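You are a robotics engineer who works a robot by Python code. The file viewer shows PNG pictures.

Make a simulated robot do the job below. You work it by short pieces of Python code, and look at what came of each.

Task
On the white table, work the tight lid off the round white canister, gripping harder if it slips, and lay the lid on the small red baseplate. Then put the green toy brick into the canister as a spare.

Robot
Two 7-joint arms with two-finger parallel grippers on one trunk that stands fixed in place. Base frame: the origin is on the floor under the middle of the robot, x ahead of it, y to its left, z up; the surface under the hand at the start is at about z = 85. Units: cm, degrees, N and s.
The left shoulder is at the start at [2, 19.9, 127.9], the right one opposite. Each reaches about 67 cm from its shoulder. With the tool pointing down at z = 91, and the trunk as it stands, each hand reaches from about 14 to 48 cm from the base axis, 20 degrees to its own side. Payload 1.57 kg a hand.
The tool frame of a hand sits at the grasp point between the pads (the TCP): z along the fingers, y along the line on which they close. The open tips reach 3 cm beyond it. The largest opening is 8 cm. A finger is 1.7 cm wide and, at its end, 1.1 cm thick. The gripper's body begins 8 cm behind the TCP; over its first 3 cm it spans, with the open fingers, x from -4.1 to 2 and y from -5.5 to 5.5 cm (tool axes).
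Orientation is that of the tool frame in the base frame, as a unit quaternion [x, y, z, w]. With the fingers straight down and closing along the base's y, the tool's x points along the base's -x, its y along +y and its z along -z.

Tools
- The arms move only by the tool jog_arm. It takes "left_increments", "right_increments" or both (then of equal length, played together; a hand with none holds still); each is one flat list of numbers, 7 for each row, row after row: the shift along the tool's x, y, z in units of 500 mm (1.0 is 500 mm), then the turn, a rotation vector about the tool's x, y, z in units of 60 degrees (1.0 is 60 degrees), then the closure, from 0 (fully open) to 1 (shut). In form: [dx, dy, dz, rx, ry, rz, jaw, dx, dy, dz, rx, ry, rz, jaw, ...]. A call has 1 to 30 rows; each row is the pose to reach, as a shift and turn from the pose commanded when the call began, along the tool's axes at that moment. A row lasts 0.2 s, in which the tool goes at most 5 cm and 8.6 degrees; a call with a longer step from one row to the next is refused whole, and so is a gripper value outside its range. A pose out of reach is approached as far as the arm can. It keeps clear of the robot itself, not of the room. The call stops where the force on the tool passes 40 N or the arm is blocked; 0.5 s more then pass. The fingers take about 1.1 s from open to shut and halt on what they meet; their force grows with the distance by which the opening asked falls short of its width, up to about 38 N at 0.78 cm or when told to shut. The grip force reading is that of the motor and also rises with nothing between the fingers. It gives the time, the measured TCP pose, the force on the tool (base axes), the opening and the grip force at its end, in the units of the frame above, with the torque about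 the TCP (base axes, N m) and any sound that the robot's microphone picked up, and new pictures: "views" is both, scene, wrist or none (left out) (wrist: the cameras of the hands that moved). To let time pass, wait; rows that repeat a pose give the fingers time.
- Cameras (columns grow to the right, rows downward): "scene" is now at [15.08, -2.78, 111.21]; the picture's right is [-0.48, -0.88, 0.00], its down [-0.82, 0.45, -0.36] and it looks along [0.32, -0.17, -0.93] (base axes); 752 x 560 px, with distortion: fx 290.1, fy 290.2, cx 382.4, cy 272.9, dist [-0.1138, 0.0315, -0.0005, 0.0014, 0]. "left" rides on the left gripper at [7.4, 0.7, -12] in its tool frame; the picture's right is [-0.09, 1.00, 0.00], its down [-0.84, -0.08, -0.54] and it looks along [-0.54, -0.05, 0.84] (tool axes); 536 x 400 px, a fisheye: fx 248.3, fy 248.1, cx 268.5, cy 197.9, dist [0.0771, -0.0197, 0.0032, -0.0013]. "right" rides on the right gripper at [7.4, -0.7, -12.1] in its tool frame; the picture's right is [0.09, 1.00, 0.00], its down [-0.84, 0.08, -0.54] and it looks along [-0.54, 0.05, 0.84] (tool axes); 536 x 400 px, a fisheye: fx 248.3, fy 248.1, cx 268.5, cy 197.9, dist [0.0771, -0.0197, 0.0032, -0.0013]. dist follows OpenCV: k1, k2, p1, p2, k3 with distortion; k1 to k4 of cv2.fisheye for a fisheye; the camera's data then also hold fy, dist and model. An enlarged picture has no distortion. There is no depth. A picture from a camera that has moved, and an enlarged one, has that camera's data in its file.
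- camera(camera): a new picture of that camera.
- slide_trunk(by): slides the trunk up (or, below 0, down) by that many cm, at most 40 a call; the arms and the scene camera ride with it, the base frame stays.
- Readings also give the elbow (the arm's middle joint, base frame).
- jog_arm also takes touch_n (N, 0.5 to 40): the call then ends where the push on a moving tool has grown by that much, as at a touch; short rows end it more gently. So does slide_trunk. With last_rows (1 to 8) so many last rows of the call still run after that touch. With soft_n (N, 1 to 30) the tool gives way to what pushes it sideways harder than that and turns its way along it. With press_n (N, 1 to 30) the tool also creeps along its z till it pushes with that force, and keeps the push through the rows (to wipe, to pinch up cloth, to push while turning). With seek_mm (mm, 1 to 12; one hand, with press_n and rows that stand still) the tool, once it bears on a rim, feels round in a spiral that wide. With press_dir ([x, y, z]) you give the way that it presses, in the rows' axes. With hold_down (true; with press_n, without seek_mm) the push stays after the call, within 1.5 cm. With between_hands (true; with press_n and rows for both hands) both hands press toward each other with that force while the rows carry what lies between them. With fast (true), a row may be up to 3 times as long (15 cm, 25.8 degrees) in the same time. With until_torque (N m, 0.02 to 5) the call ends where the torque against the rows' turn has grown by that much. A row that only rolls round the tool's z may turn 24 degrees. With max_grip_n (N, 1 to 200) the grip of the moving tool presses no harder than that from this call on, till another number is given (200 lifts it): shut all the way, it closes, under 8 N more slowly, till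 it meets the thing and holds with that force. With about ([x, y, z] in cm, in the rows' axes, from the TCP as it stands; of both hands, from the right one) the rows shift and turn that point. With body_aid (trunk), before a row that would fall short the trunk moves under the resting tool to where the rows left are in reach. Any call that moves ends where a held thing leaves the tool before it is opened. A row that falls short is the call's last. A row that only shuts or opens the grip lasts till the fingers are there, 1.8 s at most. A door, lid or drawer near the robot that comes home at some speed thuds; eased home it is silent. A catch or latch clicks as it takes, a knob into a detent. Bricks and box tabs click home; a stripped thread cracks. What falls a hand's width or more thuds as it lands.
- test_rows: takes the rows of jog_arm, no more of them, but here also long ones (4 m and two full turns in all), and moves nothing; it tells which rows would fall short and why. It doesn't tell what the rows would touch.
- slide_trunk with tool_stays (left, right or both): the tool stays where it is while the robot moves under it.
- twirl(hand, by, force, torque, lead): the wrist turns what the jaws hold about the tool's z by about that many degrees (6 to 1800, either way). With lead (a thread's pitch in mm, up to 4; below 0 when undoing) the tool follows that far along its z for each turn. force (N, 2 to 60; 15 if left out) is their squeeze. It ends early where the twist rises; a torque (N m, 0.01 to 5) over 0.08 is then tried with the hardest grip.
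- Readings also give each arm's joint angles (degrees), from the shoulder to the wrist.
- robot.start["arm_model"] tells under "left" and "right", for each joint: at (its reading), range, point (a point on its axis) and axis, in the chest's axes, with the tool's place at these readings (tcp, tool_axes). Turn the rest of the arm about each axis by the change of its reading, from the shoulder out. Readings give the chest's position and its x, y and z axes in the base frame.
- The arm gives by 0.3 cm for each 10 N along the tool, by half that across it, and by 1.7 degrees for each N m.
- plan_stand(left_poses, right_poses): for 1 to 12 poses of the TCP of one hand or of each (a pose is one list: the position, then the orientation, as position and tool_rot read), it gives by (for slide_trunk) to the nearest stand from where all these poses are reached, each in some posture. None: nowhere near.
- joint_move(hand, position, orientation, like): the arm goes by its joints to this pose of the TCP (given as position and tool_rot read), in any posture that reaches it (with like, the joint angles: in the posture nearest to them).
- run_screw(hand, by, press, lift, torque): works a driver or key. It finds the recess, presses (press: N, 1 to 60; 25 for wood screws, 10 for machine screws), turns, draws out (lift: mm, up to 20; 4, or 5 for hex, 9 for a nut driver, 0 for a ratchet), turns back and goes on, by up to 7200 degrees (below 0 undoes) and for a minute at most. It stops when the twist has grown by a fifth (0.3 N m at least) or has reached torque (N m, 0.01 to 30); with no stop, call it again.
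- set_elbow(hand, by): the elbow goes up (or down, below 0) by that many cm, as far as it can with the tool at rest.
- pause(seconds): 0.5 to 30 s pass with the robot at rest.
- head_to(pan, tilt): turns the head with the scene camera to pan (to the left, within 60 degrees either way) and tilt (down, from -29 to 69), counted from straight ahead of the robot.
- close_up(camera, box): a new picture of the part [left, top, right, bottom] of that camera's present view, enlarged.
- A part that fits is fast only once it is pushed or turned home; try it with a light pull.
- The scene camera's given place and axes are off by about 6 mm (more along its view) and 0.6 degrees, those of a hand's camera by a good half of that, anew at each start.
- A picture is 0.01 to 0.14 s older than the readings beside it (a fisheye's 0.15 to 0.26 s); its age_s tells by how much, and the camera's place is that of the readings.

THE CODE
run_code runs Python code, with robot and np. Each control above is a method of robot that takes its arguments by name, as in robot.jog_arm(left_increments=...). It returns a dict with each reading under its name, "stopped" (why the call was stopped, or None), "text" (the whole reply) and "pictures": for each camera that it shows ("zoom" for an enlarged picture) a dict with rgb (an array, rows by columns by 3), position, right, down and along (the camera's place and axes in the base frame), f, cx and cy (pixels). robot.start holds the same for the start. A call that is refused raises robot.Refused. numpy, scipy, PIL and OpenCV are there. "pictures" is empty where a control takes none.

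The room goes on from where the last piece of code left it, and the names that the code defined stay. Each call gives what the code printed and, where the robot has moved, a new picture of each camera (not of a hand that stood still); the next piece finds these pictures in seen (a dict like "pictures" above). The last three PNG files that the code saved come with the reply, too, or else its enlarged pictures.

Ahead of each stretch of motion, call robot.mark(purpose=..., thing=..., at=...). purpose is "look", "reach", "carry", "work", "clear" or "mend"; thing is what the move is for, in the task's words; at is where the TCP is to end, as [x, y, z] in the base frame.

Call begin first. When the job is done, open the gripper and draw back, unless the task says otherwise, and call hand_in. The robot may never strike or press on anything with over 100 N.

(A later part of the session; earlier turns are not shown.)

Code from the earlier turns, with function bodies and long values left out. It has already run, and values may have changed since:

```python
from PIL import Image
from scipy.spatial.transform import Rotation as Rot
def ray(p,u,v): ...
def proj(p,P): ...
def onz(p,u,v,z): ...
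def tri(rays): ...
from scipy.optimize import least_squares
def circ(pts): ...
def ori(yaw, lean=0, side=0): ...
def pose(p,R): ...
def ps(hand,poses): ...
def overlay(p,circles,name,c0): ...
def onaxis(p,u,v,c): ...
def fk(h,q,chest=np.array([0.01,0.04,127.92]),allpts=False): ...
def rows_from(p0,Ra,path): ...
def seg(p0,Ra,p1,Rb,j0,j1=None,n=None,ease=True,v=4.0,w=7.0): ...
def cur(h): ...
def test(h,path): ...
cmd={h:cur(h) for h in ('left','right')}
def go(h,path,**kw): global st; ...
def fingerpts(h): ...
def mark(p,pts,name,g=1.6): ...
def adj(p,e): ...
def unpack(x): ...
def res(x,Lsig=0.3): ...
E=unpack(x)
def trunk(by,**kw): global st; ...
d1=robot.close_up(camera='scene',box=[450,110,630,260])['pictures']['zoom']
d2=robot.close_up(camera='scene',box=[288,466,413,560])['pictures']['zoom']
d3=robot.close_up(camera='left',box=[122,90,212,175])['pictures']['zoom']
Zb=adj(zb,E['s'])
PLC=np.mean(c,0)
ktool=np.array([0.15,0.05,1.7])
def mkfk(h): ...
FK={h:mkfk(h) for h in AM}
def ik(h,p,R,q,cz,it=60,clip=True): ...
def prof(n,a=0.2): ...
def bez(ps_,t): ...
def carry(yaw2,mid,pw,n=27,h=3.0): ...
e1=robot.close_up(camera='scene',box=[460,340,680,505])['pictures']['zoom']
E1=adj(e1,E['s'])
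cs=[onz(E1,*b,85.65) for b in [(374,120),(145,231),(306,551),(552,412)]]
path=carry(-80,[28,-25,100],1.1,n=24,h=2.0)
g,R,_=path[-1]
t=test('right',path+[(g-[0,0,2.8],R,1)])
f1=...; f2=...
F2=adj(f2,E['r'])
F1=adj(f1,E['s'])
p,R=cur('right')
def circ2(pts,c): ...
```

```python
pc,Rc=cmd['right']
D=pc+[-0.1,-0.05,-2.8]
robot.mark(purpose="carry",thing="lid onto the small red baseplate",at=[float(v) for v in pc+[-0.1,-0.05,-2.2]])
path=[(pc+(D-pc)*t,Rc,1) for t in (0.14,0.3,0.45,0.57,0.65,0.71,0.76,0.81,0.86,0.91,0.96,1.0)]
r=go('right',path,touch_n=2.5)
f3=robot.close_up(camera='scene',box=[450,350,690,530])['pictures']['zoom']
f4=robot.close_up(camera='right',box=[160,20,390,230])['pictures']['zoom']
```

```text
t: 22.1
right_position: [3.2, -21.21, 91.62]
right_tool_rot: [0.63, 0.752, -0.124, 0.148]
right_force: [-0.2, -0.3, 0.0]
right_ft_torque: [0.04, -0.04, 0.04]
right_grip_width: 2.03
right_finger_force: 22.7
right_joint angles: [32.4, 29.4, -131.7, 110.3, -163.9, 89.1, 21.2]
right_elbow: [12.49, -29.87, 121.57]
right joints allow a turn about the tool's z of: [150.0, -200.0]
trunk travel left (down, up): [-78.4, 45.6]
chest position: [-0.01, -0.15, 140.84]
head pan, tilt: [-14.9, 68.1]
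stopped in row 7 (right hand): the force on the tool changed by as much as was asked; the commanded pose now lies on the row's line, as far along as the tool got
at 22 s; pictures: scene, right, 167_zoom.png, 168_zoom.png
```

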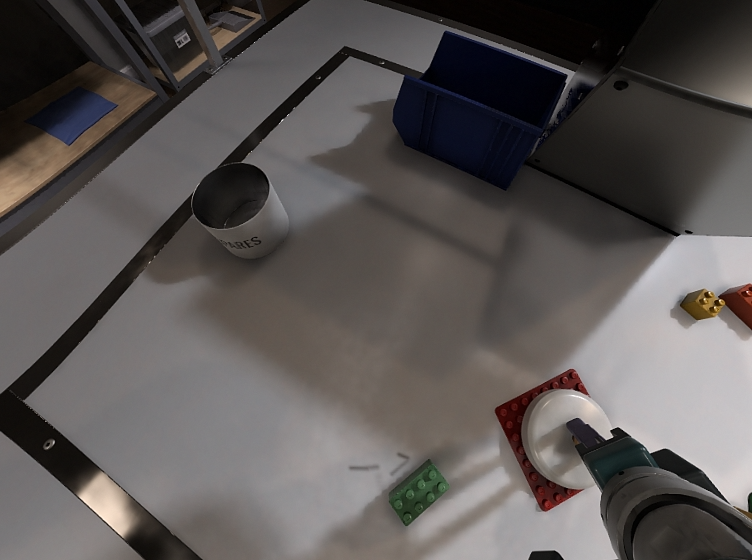

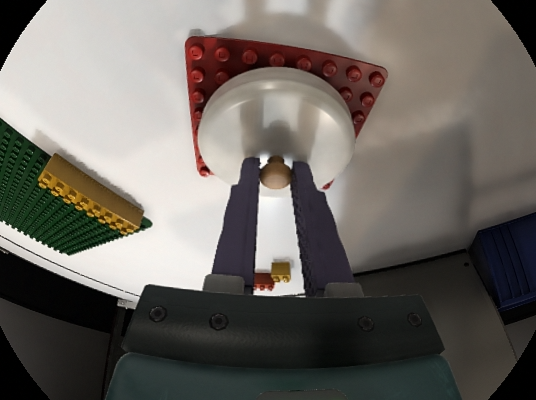

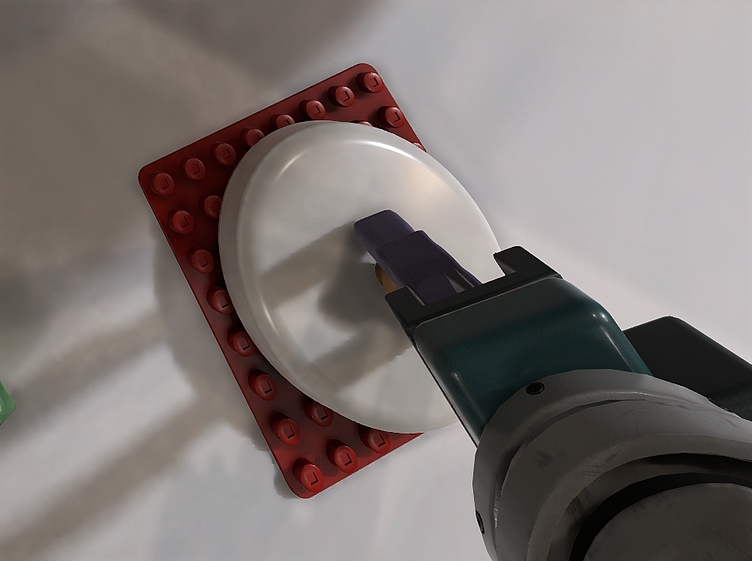

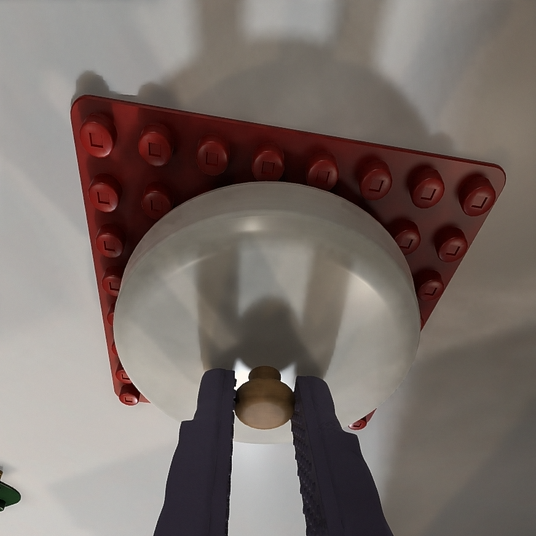

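```python
r=robot.pause(seconds=0.8);st=r;print([l for l in r['text'].split('\n') if 'force' in l or 'right_position' in l])
F4=adj(f4,E['r']);F3=adj(f3,E['s'])
print(tri([ray(F4,97,136),ray(F3,307,476)]),tri([ray(F4,478,197),ray(F3,163,184)]))
for z in (85.7,86,86.3):
    print(z,circ2([onz(F4,*uv,z) for uv in [(133,252),(160,218),(205,192),(265,181),(330,193),(380,222),(405,262)]],PLC),circ2([onz(F3,*uv,z) for uv in [(270,134),(236,166),(219,220),(225,285),(250,340)]],PLC))
D2=adj(d2,E['s'])
stu=[(287,208),(354,252),(422,298),(492,346),(244,296),(312,343),(381,391),(452,441)]
print([tri([ray(D2,*a),ray(Zb,*b)])[0].round(2) for a,b in [((492,346),(187,424)),((452,441),(226,459)),((422,298),(162,466)),((354,252),(138,511))]])
B=np.array([onz(D2,*uv,87.4) for uv in stu]);BC=B.mean(0);ax=(B[0]+B[4]-B[3]-B[7])/2
print(BC,np.linalg.norm(ax)/3,np.degrees(np.arctan2(ax[1],ax[0])))
```

```text
['left_force: [0.6, -0.6, 0.7]', 'left_mean force: [0.31, 0.53, -0.27]', 'left_finger_force: 0.0', 'right_position: [3.3, -21.24, 91.5]', 'right_force: [-0.3, 0.1, 0.6]', 'right_mean force: [-0.23, -0.09, 0.18]', 'right_finger_force: 22.7']
(array([ -2.70215463, -16.96880865,  85.28941061]), [np.float64(0.08979419534365463), np.float64(0.08979419534366126)]) (array([  8.48696331, -15.49650339,  85.59124315]), [np.float64(0.023864954376251964), np.float64(0.023864954376258008)])
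85.7 (array([  3.73, -22.08,   5.55]), np.float64(0.04)) (array([  3.65, -21.97,   5.59]), np.float64(0.02))
86 (array([  3.67, -21.83,   5.43]), np.float64(0.04)) (array([  3.75, -21.81,   5.55]), np.float64(0.02))
86.3 (array([  3.6 , -21.58,   5.32]), np.float64(0.04)) (array([  3.84, -21.65,   5.51]), np.float64(0.02))
[array([ 4.89, -4.61, 87.63]), array([ 3.36, -5.26, 87.57]), array([ 4.25, -3.13, 87.51]), array([ 3.61, -1.68, 87.47])]
[ 3.12804913 -2.76061435 87.4       ] 1.6153827691448965 112.7240863300111
at 23 s; pictures: scene
```

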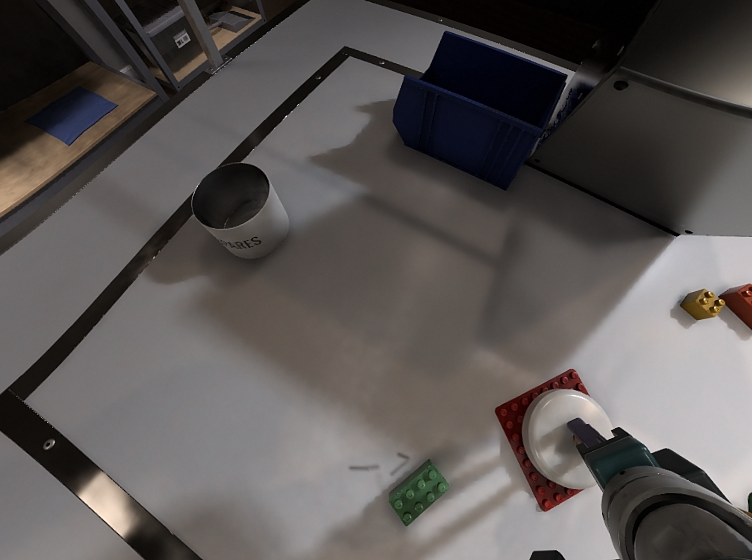

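```python
BC=np.array([3.17,-2.72,85.0]);byaw=112.7-180
pr,Rr=cur('right');Rr=ori(-80,22);cmd['right']=(pr,Rr)
pl,Rl=cmd['left'];print(pl,cur('left')[0])
def rpath(n,end=(22,-27,114),yaw=-35,j=0.45):
    out=[]
    for t in prof(n,0.25):
        out.append((bez([pr,pr+[0,0,9],[12,-32,102],end],t),ori(-80+(yaw+80)*t**2,22),j))
    return out
def lpath(n,mid,yaw,pw=1,h=93.5):
    out=[]
    for t in prof(n,0.25):
        out.append((bez([pl,mid,[BC[0],BC[1],h]],t),ori(yaw*t**pw),0.25*t))
    return out
print('R',test('right',rpath(20)))
for yaw in (byaw,byaw+180):
  for mid in ([20,15,108],[18,22,100],[12,25,100],[25,15,98],[8,28,108]):
    lp=lpath(22,mid,yaw);g,R,j=lp[-1]
    print(round(yaw),mid,test('left',lp+[(g-[0,0,5.3],R,j)])[:260])
```

```text
[ 36.16  32.79 126.  ] [ 36.22  32.83 126.17]
R right hand would fall short: row 12, 13, 14, 15, 16, 17, 18, 19, 20 (row 12: joint 3, 4, 5 at its end (1 is at the shoulder); short by 2.1 cm and 3.0 degrees; the last pose is in reach with the trunk moved by 10.0 cm; with body_aid the robot looks for a place from which the rows are in reach)
-67 [20, 15, 108] left hand would fall short: row 14, 15, 16, 17, 18, 19, 20, 21, 22, 23 (row 14: the arm would meet the robot's body; short by 1.6 cm and 2.0 degrees; another posture of the arm reaches the last pose; with body_aid the robot looks for a place from which the row
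-67 [18, 22, 100] every row is in reach
-67 [12, 25, 100] every row is in reach
-67 [25, 15, 98] every row is in reach
-67 [8, 28, 108] left hand would fall short: row 9, 10, 11, 12, 13, 14, 15, 16, 17, 18, 19, 20, 21, 22 (row 9: joint 4 at its end (1 is at the shoulder); short by 1.3 cm and 1.0 degrees; another posture of the arm reaches the last pose; with body_aid the robot looks for a plac
113 [20, 15, 108] left hand would fall short: row 14, 15, 16, 17, 18, 19, 20, 21, 22, 23 (row 14: the arm would meet the robot's body; short by 1.6 cm and 3.0 degrees; another posture of the arm reaches the last pose; with body_aid the robot looks for a place from which the row
113 [18, 22, 100] every row is in reach
113 [12, 25, 100] every row is in reach
113 [25, 15, 98] every row is in reach
113 [8, 28, 108] left hand would fall short: row 9, 10, 11, 12, 13, 14, 15, 16, 17, 18, 19, 20, 21, 22 (row 9: joint 4 at its end (1 is at the shoulder); short by 1.3 cm and 2.0 degrees; another posture of the arm reaches the last pose; with body_aid the robot looks for a plac
at 23 s; pictures: scene
```

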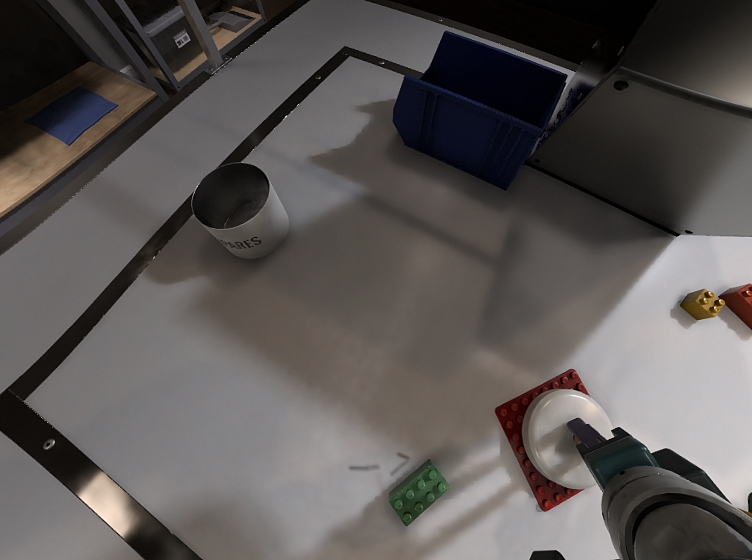

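```python
def rpath(n,end=(24,-27,110),yaw=-65,lean=0,j=0.45):
    out=[]
    for t in prof(n,0.25):
        out.append((bez([pr,pr+[0,0.5,8],[15,-26,99],end],t),ori(-80+(yaw+80)*t**2,22+(lean-22)*t**1.5),j))
    return out
def test2(lp,rp):
    try: return robot.test_rows(left_increments=rows_from(*cmd['left'],lp),right_increments=rows_from(*cmd['right'],rp))['text']
    except robot.Refused as e: return 'REF '+str(e)
def steps(p0R,path):
    P=[p0R]+[(a,b) for a,b,_ in path]
    return max(np.linalg.norm(b[0]-a[0]) for a,b in zip(P,P[1:])).round(2),max(np.degrees((a[1].inv()*b[1]).magnitude()) for a,b in zip(P,P[1:])).round(2)
rp=rpath(18);print(test('right',rp),steps(cmd['right'],rp))
rp=rp+[rp[-1]]*4
lp=lpath(22,[19,23,98],byaw);print(steps(cmd['left'],lp))
g,R,j=lp[-1]
print(test2(lp+[(g-[0,0,5.5],R,j)],rp+[rp[-1]]))
```

```text
every row is in reach (np.float64(2.75), np.float64(2.88))
(np.float64(3.86), np.float64(4.07))
every row is in reach
at 23 s; pictures: scene
```

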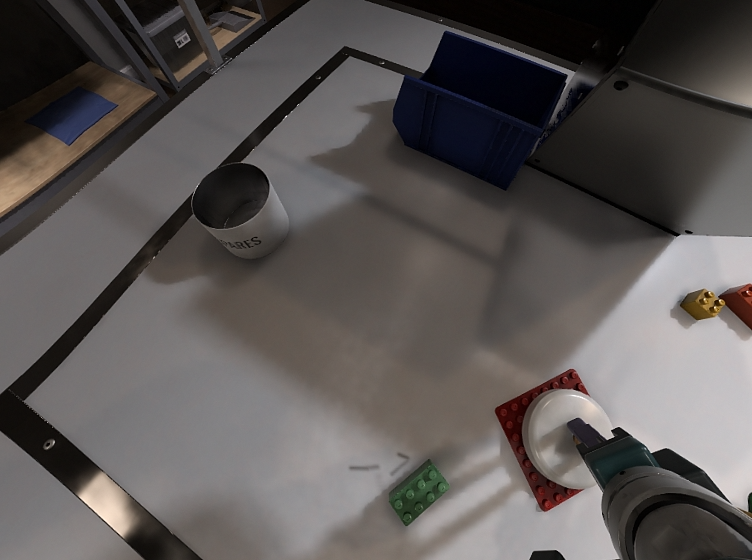

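```python
rp=rpath(16)
robot.mark(purpose="clear",thing="lid on the small red baseplate",at=[float(v) for v in rp[-1][0]])
r=go('right',[(pr,Rr,0.45)]+rp)
g1=robot.close_up(camera='scene',box=[450,350,690,530])['pictures']['zoom']
lp=lpath(20,[19,23,98],byaw)
t=test('left',lp);print(t,steps(cmd['left'],lp))
if r['stopped'] is None and t.startswith('every'):
    robot.mark(purpose="reach",thing="green toy brick",at=[BC[0],BC[1],88.2])
    r=go('left',lp)
    g2=robot.close_up(camera='left',box=[185,70,345,210])['pictures']['zoom']
```

```text
t: 27.3
right_position: [23.38, -26.58, 109.89]
right_tool_rot: [0.533, 0.846, -0.004, -0.006]
right_force: [-12.8, 6.9, -7.2]
right_ft_torque: [-0.28, -0.01, 0.39]
right_grip_width: 4.31
right_finger_force: 0.0
right_joint angles: [85.1, 75.0, -111.8, 128.0, -107.5, 70.7, -59.4]
right_elbow: [10.19, -42.35, 139.11]
right joints allow a turn about the tool's z of: [230.0, -110.0]
trunk travel left (down, up): [-78.4, 45.6]
chest position: [0.0, 0.12, 140.99]
head pan, tilt: [-14.9, 68.1]
every row is in reach (np.float64(4.21), np.float64(4.49))
t: 32.5
left_position: [3.23, -2.63, 93.49]
left_tool_rot: [0.552, 0.834, -0.002, -0.002]
left_force: [-0.8, 0.1, 0.0]
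left_ft_torque: [0.03, -0.01, 0.0]
left_grip_width: 5.91
left_finger_force: 0.0
left_joint angles: [18.2, 2.7, -106.0, 95.4, 16.9, -87.6, 39.0]
left_elbow: [8.75, 18.5, 117.84]
left joints allow a turn about the tool's z of: [130.0, -190.0]
trunk travel left (down, up): [-78.4, 45.6]
chest position: [0.01, 0.11, 140.94]
head pan, tilt: [-14.9, 68.1]
at 33 s; pictures: scene, right, left, 188_zoom.png, 191_zoom.png
```

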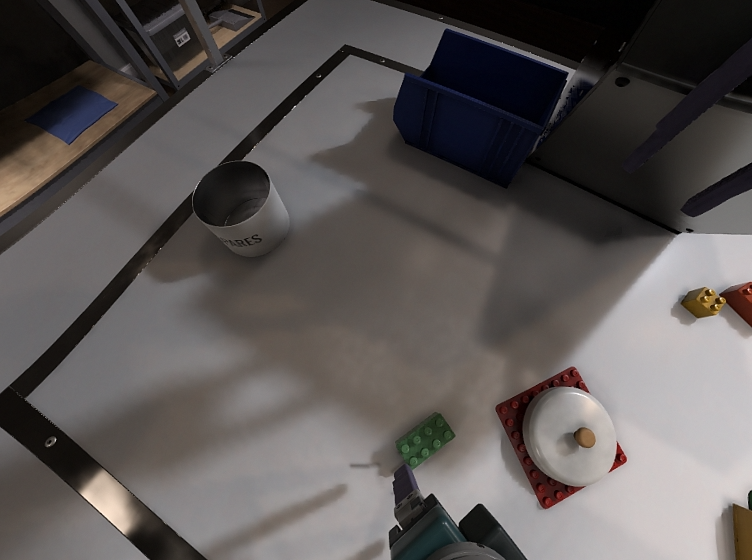

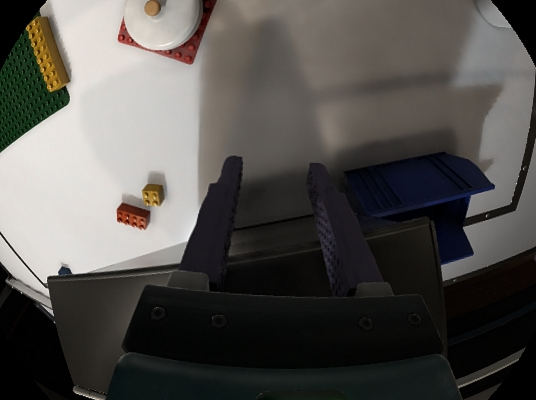

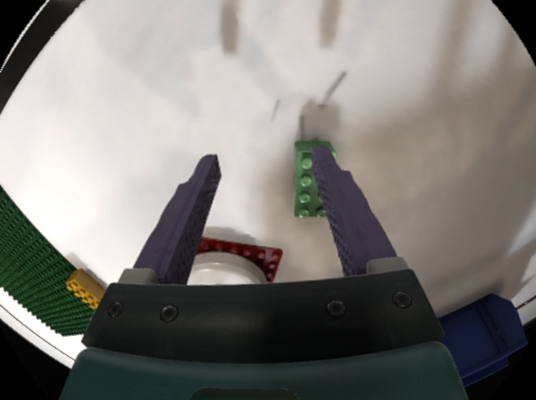

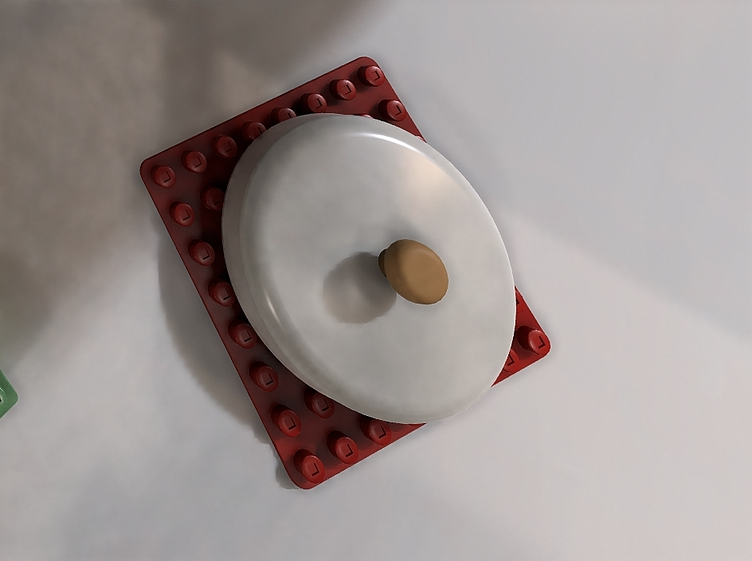

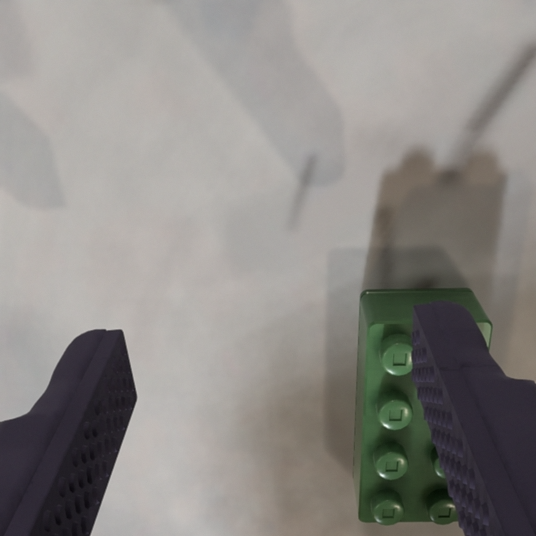

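```python
print(st['text'])
h1=robot.camera(camera='right')['pictures']['right']
Image.fromarray((255*(h1['rgb']/255.)**0.5).astype(np.uint8)).resize((1072,800),Image.LANCZOS).save('a.png')
h2=robot.camera(camera='scene')['pictures']['scene']
Image.fromarray((255*(h2['rgb']/255.)**0.55).astype(np.uint8)).resize((1128,840),Image.LANCZOS).save('b.png')
h3=robot.close_up(camera='scene',box=[362,395,487,489])['pictures']['zoom']
Image.fromarray(h3['rgb']).save('c.png')
print(FK['right'](st['right_joint angles'])[2]+[0,0,140.9])
```

```text
t: 32.5
left_position: [3.23, -2.63, 93.49]
left_tool_rot: [0.552, 0.834, -0.002, -0.002]
left_force: [-0.8, 0.1, 0.0]
left_ft_torque: [0.03, -0.01, 0.0]
left_grip_width: 5.91
left_finger_force: 0.0
left_joint angles: [18.2, 2.7, -106.0, 95.4, 16.9, -87.6, 39.0]
left_elbow: [8.75, 18.5, 117.84]
right_position: [23.45, -26.6, 109.98]
right_tool_rot: [0.532, 0.847, -0.004, -0.005]
right_force: [-12.6, 8.8, -5.0]
right_ft_torque: [-0.24, -0.13, 0.4]
right_grip_width: 4.31
right_finger_force: 0.1
right_joint angles: [85.3, 75.0, -111.7, 128.2, -107.5, 70.9, -59.4]
right_elbow: [10.19, -42.35, 139.11]
left joints allow a turn about the tool's z of: [130.0, -190.0]
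trunk travel left (down, up): [-78.4, 45.6]
chest position: [0.01, 0.11, 140.94]
chest axes: [[1.0, 0.0, -0.0023], [0.0, 1.0, 0.0014], [0.0023, -0.0014, 1.0]]
head pan, tilt: [-14.9, 68.1]
[[  2.         -13.78       140.9       ]
 [  2.         -19.89       140.9       ]
 [  3.84664324 -26.82333285 140.7499855 ]
 [ 10.42723724 -42.36565675 139.24099568]
 [ 16.03655261 -38.40812981 136.11714204]
 [ 23.83661319 -26.60539139 131.09579554]
 [ 23.78297699 -26.61824541 125.5960721 ]]
at 33 s; pictures: a.png, b.png, c.png
```

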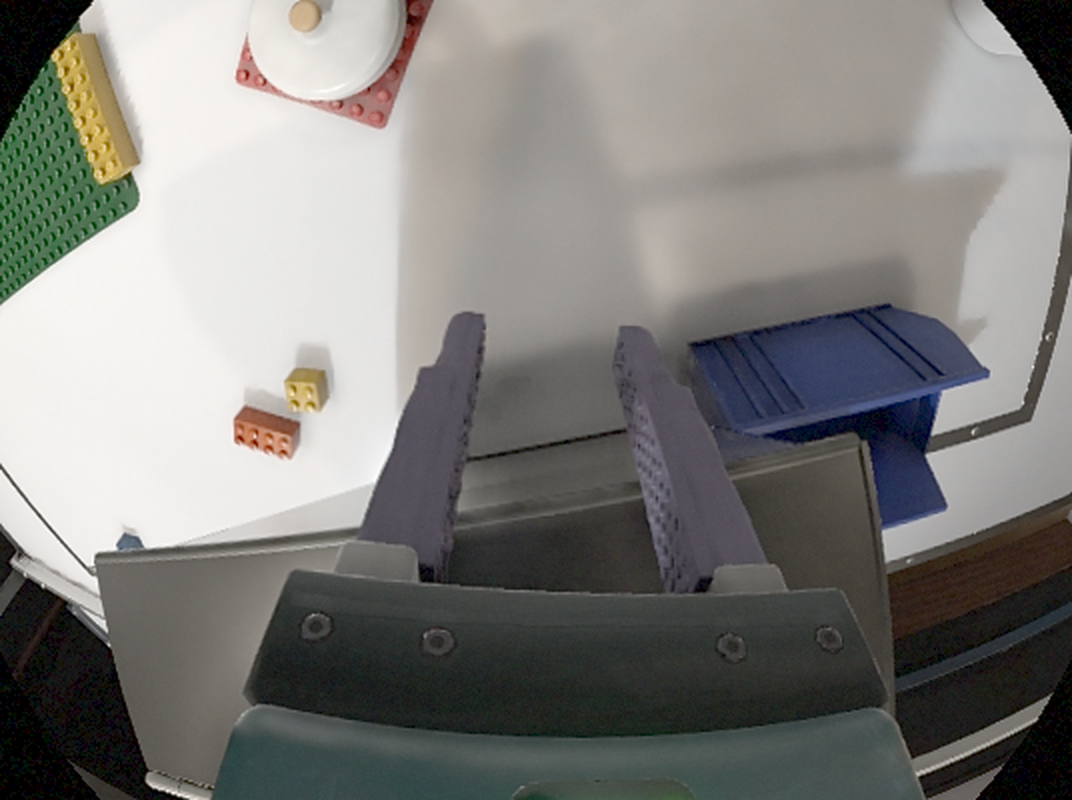

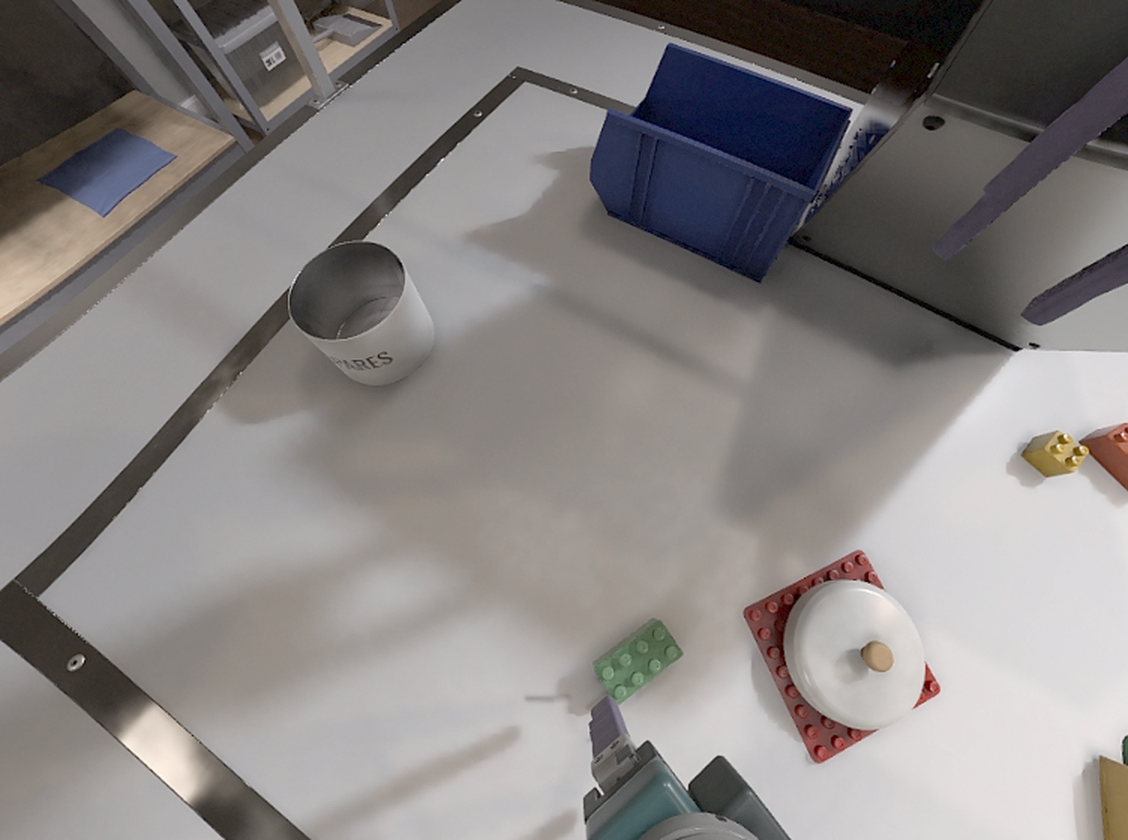

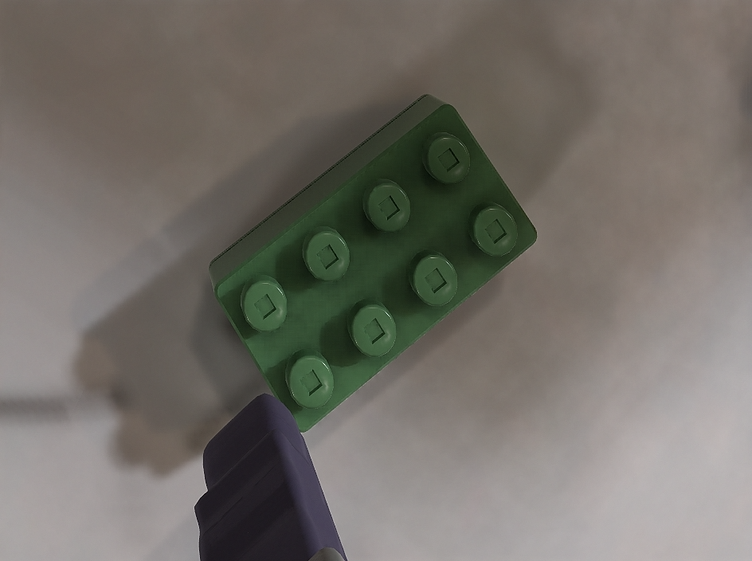

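```python
H1=adj(h1,E['r']);H2=adj(h2,E['s'])
c1_,e=tri([ray(H1,430,218),ray(H2,618,62)]);print(c1_,e)
for uv in [(48,277),(170,269),(240,257),(315,242),(370,229)]: print(onz(H1,*uv,c1_[2]))
for uv in [(690,88),(750,103)]: print(onz(H2,*uv,c1_[2]))
print([onz(H2,*uv,85).round(1) for uv in [(527,160),(680,233)]])
H3=adj(h3,E['s'])
stu=[(264,307),(327,256),(389,207),(448,159),(311,381),(374,330),(435,280),(495,231)]
B=np.array([onz(H3,*uv,87.45) for uv in stu]);BC2=B.mean(0);ax=(B[0]+B[4]-B[3]-B[7])/2
print(BC2,np.linalg.norm(ax)/3,np.degrees(np.arctan2(ax[1],ax[0])))
print(np.array([a for a,_,_ in rp]).round(1))
k1=robot.close_up(camera='scene',box=[560,0,752,240])['pictures']['zoom']
Image.fromarray((255*(k1['rgb']/255.)**0.55).astype(np.uint8)).save('a.png')
```

```text
[ 30.85810711 -22.21813249 112.5588386 ] [np.float64(0.21308165041623756), np.float64(0.2130816504162591)]
[ 11.01805302 -41.72589761 112.5588386 ]
[ 20.17571143 -32.9090819  112.5588386 ]
[ 23.21959523 -29.59709086 112.5588386 ]
[ 25.98842845 -26.62595595 112.5588386 ]
[ 27.94596739 -24.49521903 112.5588386 ]
[ 27.67728324 -25.76248183 112.5588386 ]
[ 25.39181532 -28.26043374 112.5588386 ]
[array([ 45.2, -36.5,  85. ]), array([ 24.8, -56.9,  85. ])]
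[ 8.12597205 -4.87456674 87.45      ] 1.6209056236786061 109.18861587995399
[[  3.3 -21.2  91.7]
 [  3.4 -21.2  92.5]
 [  3.6 -21.2  93.5]
 [  4.2 -21.4  94.9]
 [  5.3 -21.8  96.2]
 [  6.7 -22.3  97.4]
 [  8.4 -22.9  98.5]
 [ 10.3 -23.6  99.6]
 [ 12.4 -24.3 100.8]
 [ 14.6 -25.  102.1]
 [ 17.  -25.6 103.6]
 [ 19.3 -26.2 105.4]
 [ 21.4 -26.6 107.2]
 [ 22.9 -26.9 108.7]
 [ 23.7 -27.  109.7]
 [ 24.  -27.  110. ]]
at 33 s; pictures: a.png
```

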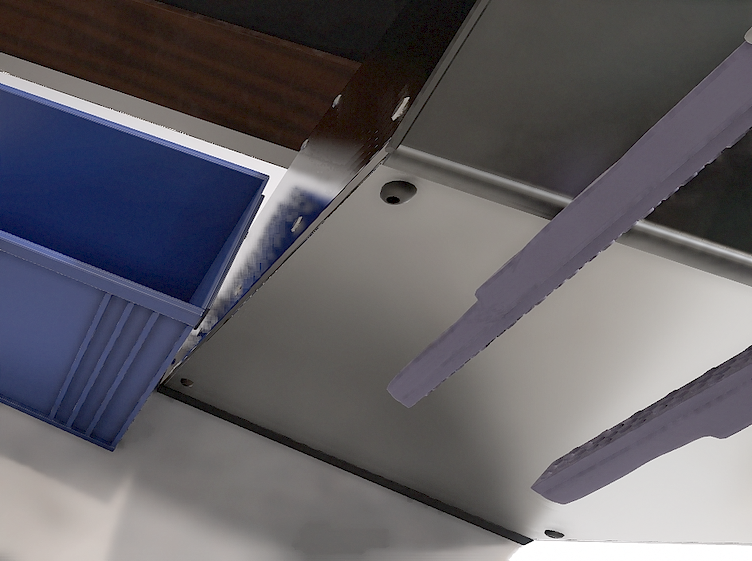

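```python
pc,Rc=cmd['right']
park=np.array([19.2,-21.2,109.5])
path=seg(pc,Rc,park,ori(-58),0.45,n=7)
t=test('right',path);print(t)
if t.startswith('every'):
    robot.mark(purpose="mend",thing="right hand off the grey housing",at=[float(v) for v in park])
    r=go('right',path)
    h4=robot.camera(camera='right')['pictures']['right']
    Image.fromarray((255*(h4['rgb']/255.)**0.5).astype(np.uint8)).resize((1072,800),Image.LANCZOS).save('a.png')
    h5=robot.close_up(camera='scene',box=[362,395,487,489])['pictures']['zoom']
    Image.fromarray(h5['rgb']).save('b.png')
    h6=robot.close_up(camera='left',box=[255,120,375,235])['pictures']['zoom']
    Image.fromarray(h6['rgb']).save('c.png')
```

```text
every row is in reach
t: 34.4
right_position: [19.34, -21.23, 109.51]
right_tool_rot: [0.485, 0.874, -0.001, 0.002]
right_force: [0.2, 0.2, -0.3]
right_ft_torque: [-0.01, 0.0, 0.01]
right_grip_width: 4.41
right_finger_force: 0.1
right_joint angles: [82.2, 67.3, -115.4, 141.5, -118.4, 73.2, -42.6]
right_elbow: [13.34, -41.08, 138.11]
right joints allow a turn about the tool's z of: [220.0, -130.0]
trunk travel left (down, up): [-78.4, 45.6]
chest position: [0.0, -0.01, 140.98]
head pan, tilt: [-14.9, 68.1]
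at 34 s; pictures: scene, right, a.png, b.png, c.png
```

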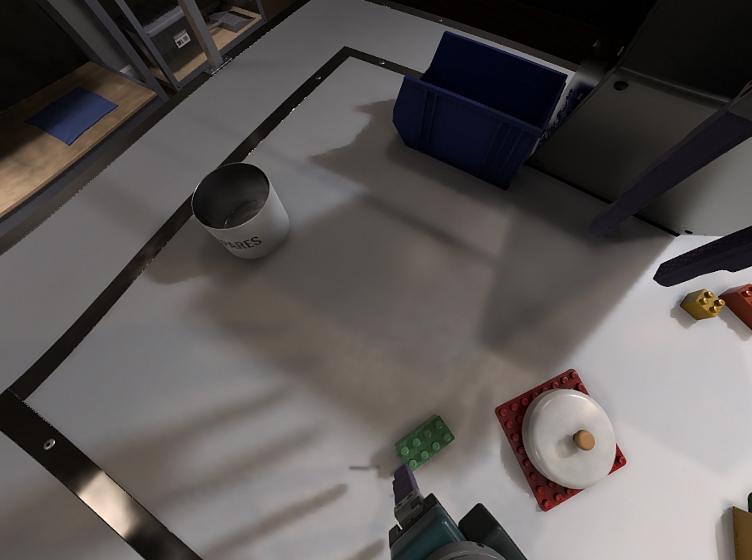

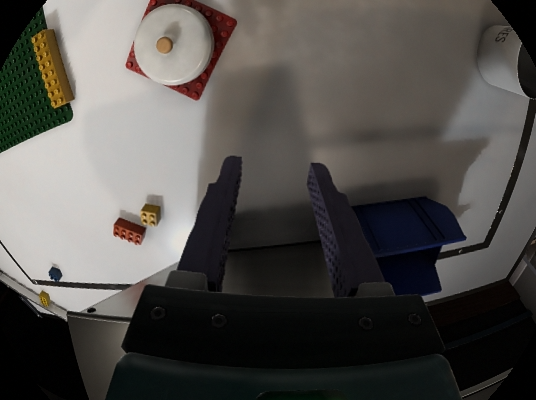

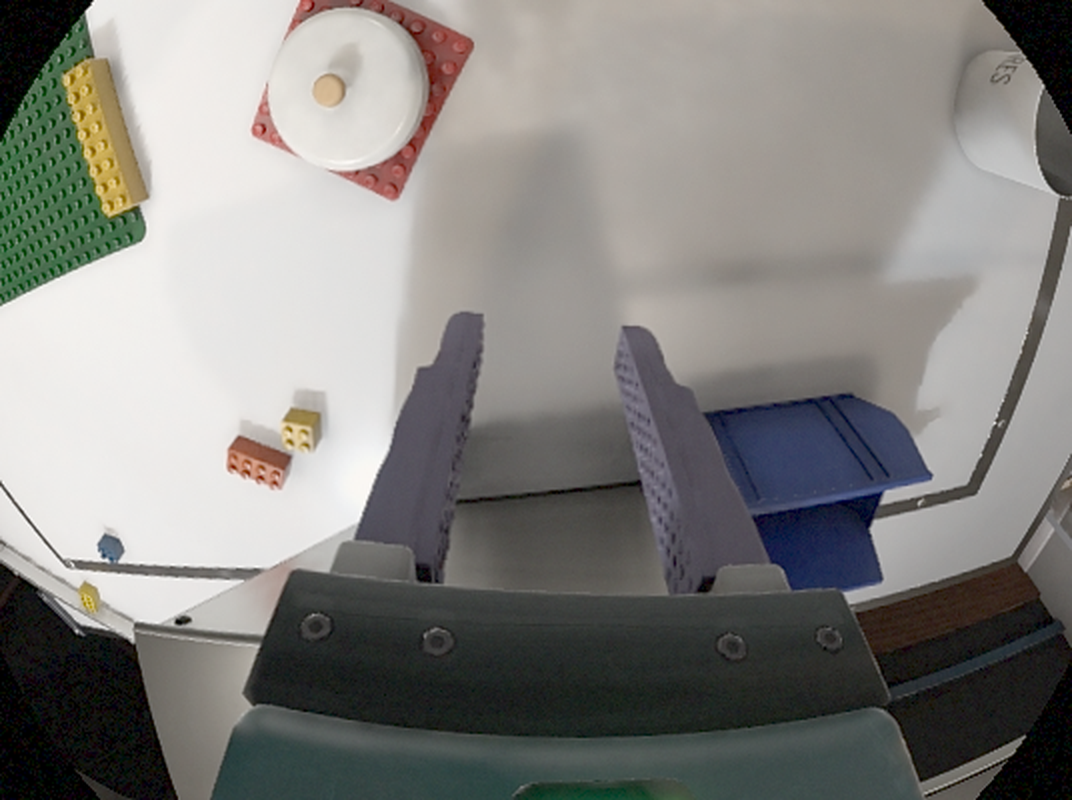

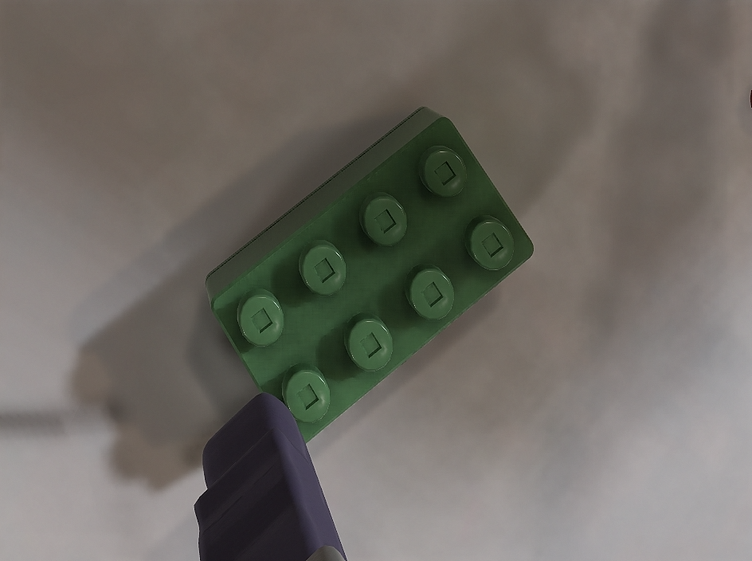

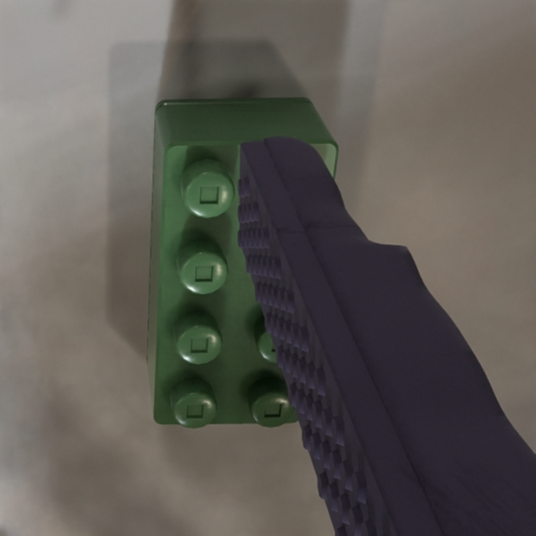

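```python
H5=adj(h5,E['s']);H6=adj(h6,E['l']);H4=adj(h4,E['r'])
stu=[(261,320),(323,269),(385,220),(444,172),(307,395),(370,344),(432,294),(491,244)]
B=np.array([onz(H5,*uv,87.45) for uv in stu]);BC2=B.mean(0);ax=(B[0]+B[4]-B[3]-B[7])/2
print(BC2,np.linalg.norm(ax)/3,np.degrees(np.arctan2(ax[1],ax[0])))
ls=[(209,195),(203,274),(198,346),(194,411)]
print(B[4:].round(2))
for P in (H6,h6):
    L=np.array([onz(P,*uv,87.4) for uv in ls]);print(L.round(2),np.linalg.norm(L[0]-L[3])/3)
print([tri([ray(H5,*a),ray(H6,*b)]) for a,b in zip(stu[4:],ls)][1])
p,R=cur('left');G2=adj(g2,E['l'])
print([R.inv().apply(onz(G2,*uv,p[2]-2.8)-p).round(2) for uv in [(122,330),(414,305)]])
# housing: far corner and side edge of the upper face
print('corner',tri([ray(H1,48,277),ray(H4,67,312)]))
n_=np.array([.714,.70,0]);c2=tri([ray(H1,48,277),ray(H4,67,312)])[0]
for P,uv in [(H1,(73,383)),(H1,(58,335)),(H4,(84,398))]:
    o,d=ray(P,*uv);print((o+d*((c2-o)@n_)/(d@n_)).round(1))
for P,uv in [(H1,(443,355)),(H2,(661,0))]:
    o,d=ray(P,*uv);print((o+d*((c1_-o)@n_)/(d@n_)).round(1))
```

```text
[ 8.1308572  -4.87583597 87.45      ] 1.6168949083519593 109.25660466269287
[[ 6.58 -2.85 87.45]
 [ 7.1  -4.38 87.45]
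 [ 7.62 -5.92 87.45]
 [ 8.16 -7.42 87.45]]
[[ 6.51 -2.89 87.4 ]
 [ 7.04 -4.48 87.4 ]
 [ 7.58 -6.06 87.4 ]
 [ 8.12 -7.61 87.4 ]] 1.6654464238140825
[[ 6.21 -2.47 87.4 ]
 [ 6.74 -4.07 87.4 ]
 [ 7.27 -5.65 87.4 ]
 [ 7.8  -7.21 87.4 ]] 1.6659576613440674
(array([ 7.05819693, -4.42563507, 87.41165105]), [np.float64(0.050602899511841756), np.float64(0.05060289951184709)])
[array([ 1.31, -3.38,  2.81]), array([1.33, 2.72, 2.79])]
corner (array([ 10.99166673, -41.77267276, 112.56977368]), [np.float64(0.030955982187268104), np.float64(0.03095598218727261)])
[ 16.  -46.9 118.7]
[ 13.6 -44.4 115.8]
[ 15.6 -46.5 118.9]
[ 35.5 -26.9 117.5]
[ 32.5 -23.9 115.2]
at 34 s; pictures: none, as the robot has not moved
```

```python
byaw=-70.8;Rb=ori(byaw,10);hb=np.array([np.cos(np.radians(byaw)),np.sin(np.radians(byaw)),0])
BCn=np.array([8.11,-4.90,86.3])
Gb=BCn+0.5*hb+0.15*Rb.apply([0,1,0])-2.05*Rb.apply([0,0,1])
pl,Rl=cmd['left'];ab=Gb-4.6*Rb.apply([0,0,1]);rv=(Rl.inv()*Rb).as_rotvec()
path=[(bez([pl,ab,ab,Gb],t),Rl*Rot.from_rotvec(rv*min(1,t/0.7)),0.25) for t in prof(12,0.3)]
t=test('left',path);print(t,Gb,steps(cmd['left'],path))
if t.startswith('every'):
    robot.mark(purpose="reach",thing="green toy brick",at=[float(v) for v in Gb])
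    r=go('left',path,touch_n=5)
    m1=robot.close_up(camera='left',box=[190,100,345,245])['pictures']['zoom']
    m2=robot.close_up(camera='scene',box=[362,395,487,489])['pictures']['zoom']
```

```text
every row is in reach [ 8.29902024 -4.98668025 88.31885589] (np.float64(1.14), np.float64(1.79))
t: 39.2
left_position: [8.42, -5.12, 88.42]
left_tool_rot: [0.576, 0.813, -0.049, 0.069]
left_force: [-0.3, 0.1, -0.3]
left_ft_torque: [0.02, 0.02, -0.01]
left_grip_width: 5.91
left_finger_force: 0.0
left_joint angles: [21.1, 2.3, -105.9, 79.0, 15.4, -63.5, 31.6]
left_elbow: [10.27, 18.25, 118.38]
left joints allow a turn about the tool's z of: [240.0, -190.0]
trunk travel left (down, up): [-78.4, 45.6]
chest position: [0.0, -0.01, 140.95]
head pan, tilt: [-14.9, 68.1]
at 39 s; pictures: scene, left, 205_zoom.png, 206_zoom.png
```

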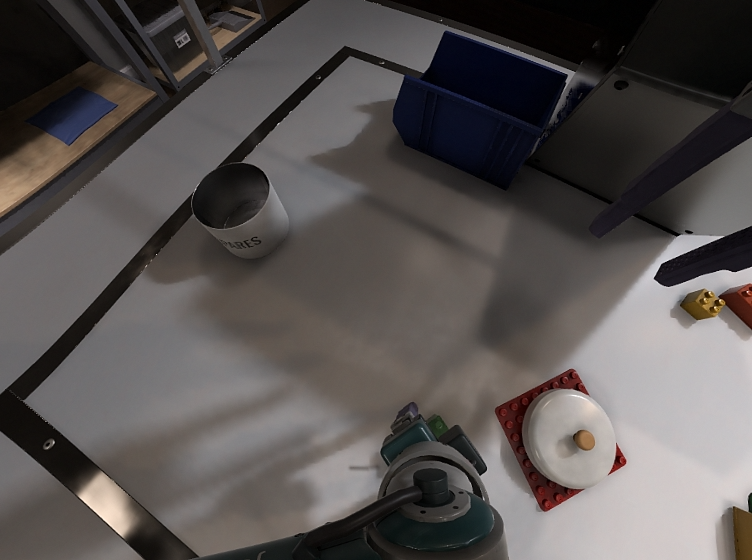

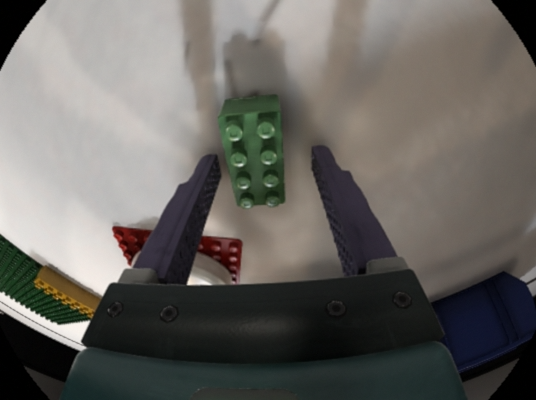

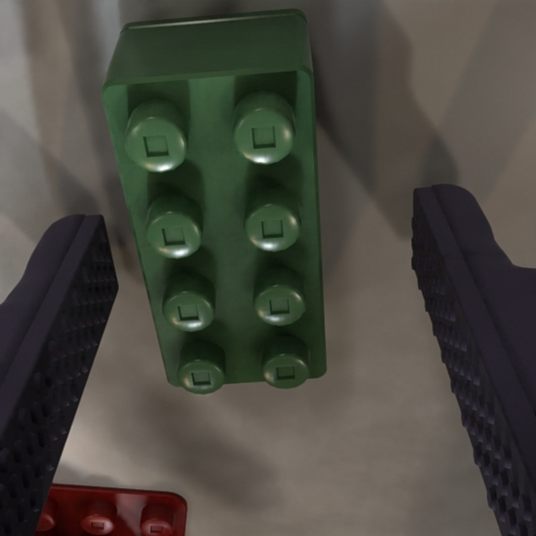

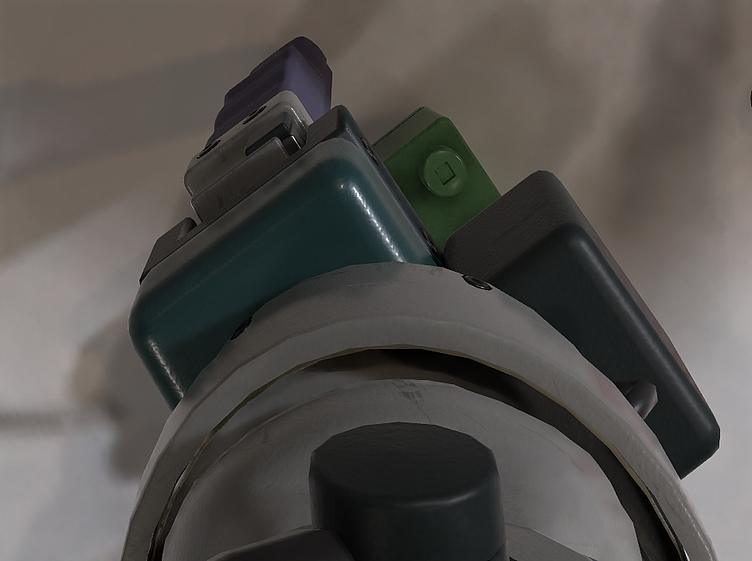

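```python
M1=adj(m1,E['l']);p,R=cur('left')
obj=np.array([[a,b,0] for a in (-2.4,-.8,.8,2.4) for b in (-.8,.8)])
uv=[(156,146),(263,138),(173,235),(273,229),(188,312),(279,306),(201,378),(285,373)]
for z in (87.4,87.7,88):
    S=np.array([onz(M1,*a,z) for a in uv]);print(z,np.linalg.norm(S[0]+S[1]-S[6]-S[7])/6,R.inv().apply(S.mean(0)-p).round(2),R.inv().apply(S[0]+S[1]-S[6]-S[7]).round(2))
for a in [(103,215),(415,188)]:
    o,d=ray(M1,*a);o=R.inv().apply(o-p);d=R.inv().apply(d);print((o+d*(2.7-o[2])/d[2]).round(2))
D1=adj(d1,E['s']);D3=adj(d3,E['l'])
rim1=[(126,330),(150,282),(230,252),(310,268),(375,315),(402,380),(380,445),(300,477),(210,459),(145,400)]
rim3=[(123,290),(140,228),(185,197),(230,190),(300,206),(365,255),(398,315),(402,375),(370,432),(310,455)]
for z in (94,94.5,95):print(z,circ([onz(D1,*a,z) for a in rim1]),circ([onz(D3,*a,z) for a in rim3]))
fl1=[(140,386),(175,383),(220,394),(260,420),(285,455)];fl3=[(228,200),(222,250),(240,305),(280,347),(340,375),(390,375)]
for z in (85,85.5,86):print(z,circ([onz(D1,*a,z) for a in fl1]),circ([onz(D3,*a,z) for a in fl3]))
CC=np.array([42.4,11.6])
btool=Rb.inv().apply(BCn-Gb);btool[1]=0
def cpath(G,yaw2,mid1,mid2,n=20,zend=98.2):
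    b0=G+Rb.apply(btool);out=[]
    for t in prof(n,0.25):
        Rr_=ori(byaw+(yaw2-byaw)*t**1.3,10);out.append((bez([b0,b0+mid1,mid2,[CC[0],CC[1],zend]],t)-Rr_.apply(btool),Rr_,1))
    return out
for m1_,m2_ in (([0,0,9],[25,8,100]),([0,1,9],[25,15,100])):
    path=cpath(Gb,-12,m1_,m2_);print(test('left',path),steps(cmd['left'],path))
```

```text
87.4 1.7037736712130187 [ 0.41 -0.56  0.96] [10.08  0.06 -1.72]
87.7 1.6595500923400264 [ 0.58 -0.52  0.63] [ 9.81  0.06 -1.68]
88 1.6153265134670345 [ 0.75 -0.49  0.3 ] [ 9.55  0.06 -1.63]
[ 0.99 -3.02  2.7 ]
[1.02 3.01 2.7 ]
94 (array([42.92, 11.71,  5.28]), np.float64(0.08)) (array([42.48, 11.34,  5.27]), np.float64(0.06))
94.5 (array([42.44, 11.6 ,  5.2 ]), np.float64(0.07)) (array([42.33, 11.59,  5.21]), np.float64(0.06))
95 (array([41.96, 11.48,  5.11]), np.float64(0.07)) (array([42.18, 11.84,  5.15]), np.float64(0.06))
85 (array([43.55, 11.87,  5.03]), np.float64(0.01)) (array([42.66, 11.16,  5.21]), np.float64(0.05))
85.5 (array([43.17, 11.78,  4.96]), np.float64(0.01)) (array([42.54, 11.37,  5.16]), np.float64(0.05))
86 (array([42.79, 11.69,  4.9 ]), np.float64(0.01)) (array([42.41, 11.58,  5.11]), np.float64(0.05))
every row is in reach (np.float64(3.55), np.float64(4.77))
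every row is in reach (np.float64(3.4), np.float64(4.77))
at 39 s; pictures: scene
```

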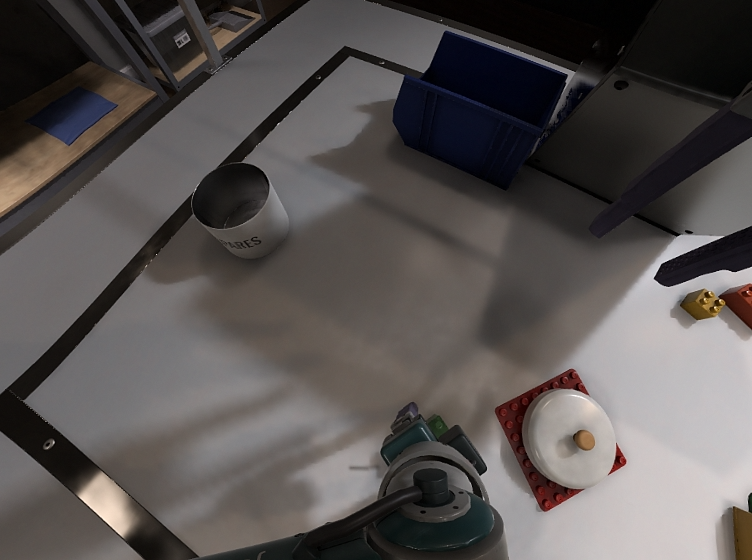

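```python
G2_=Gb+Rb.apply([0,-0.45,0])
robot.mark(purpose="reach",thing="green toy brick",at=[float(v) for v in G2_])
r=go('left',[((Gb+G2_)/2,Rb,0.33),(G2_,Rb,0.42),(G2_,Rb,1),(G2_,Rb,1)],max_grip_n=16)
if r['stopped'] is None and 2.7<r['left_grip_width']<3.4:
    path=cpath(G2_,-12,[0,0,9],[25,9,100],n=19)
    t=test('left',path);print(t)
    if t.startswith('every'):
        robot.mark(purpose="carry",thing="green toy brick into the canister",at=[float(v) for v in path[-1][0]])
        r=go('left',path)
        n1=robot.close_up(camera='left',box=[170,55,355,235])['pictures']['zoom']
        n2=robot.close_up(camera='scene',box=[130,105,330,265])['pictures']['zoom']
```

```text
t: 41.5
left_position: [8.14, -5.22, 88.35]
left_tool_rot: [0.576, 0.813, -0.05, 0.07]
left_force: [-0.5, 0.3, 0.4]
left_mean force: [-0.18, 0.23, 0.33]
left_ft_torque: [0.02, 0.03, -0.01]
left_grip_width: 3.15
left_finger_force: 14.1
left_joint angles: [20.6, 2.1, -106.1, 79.0, 14.8, -63.8, 32.0]
left_elbow: [9.84, 18.02, 118.27]
left joints allow a turn about the tool's z of: [240.0, -190.0]
trunk travel left (down, up): [-78.4, 45.6]
chest position: [0.0, -0.01, 140.95]
head pan, tilt: [-14.9, 68.1]
every row is in reach
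t: 45.7
left_position: [42.54, 11.45, 100.21]
left_tool_rot: [0.104, 0.991, -0.01, 0.086]
left_force: [0.1, -0.6, -0.9]
left_ft_torque: [-0.04, 0.03, -0.01]
left_grip_width: 3.15
left_finger_force: 13.2
left_joint angles: [50.9, 15.6, -67.1, 58.5, 47.8, -70.0, 28.2]
left_elbow: [20.82, 23.94, 126.95]
left joints allow a turn about the tool's z of: [210.0, -180.0]
trunk travel left (down, up): [-78.4, 45.6]
chest position: [0.0, -0.01, 140.98]
head pan, tilt: [-14.9, 68.1]
at 46 s; pictures: scene, left, 214_zoom.png, 215_zoom.png
```

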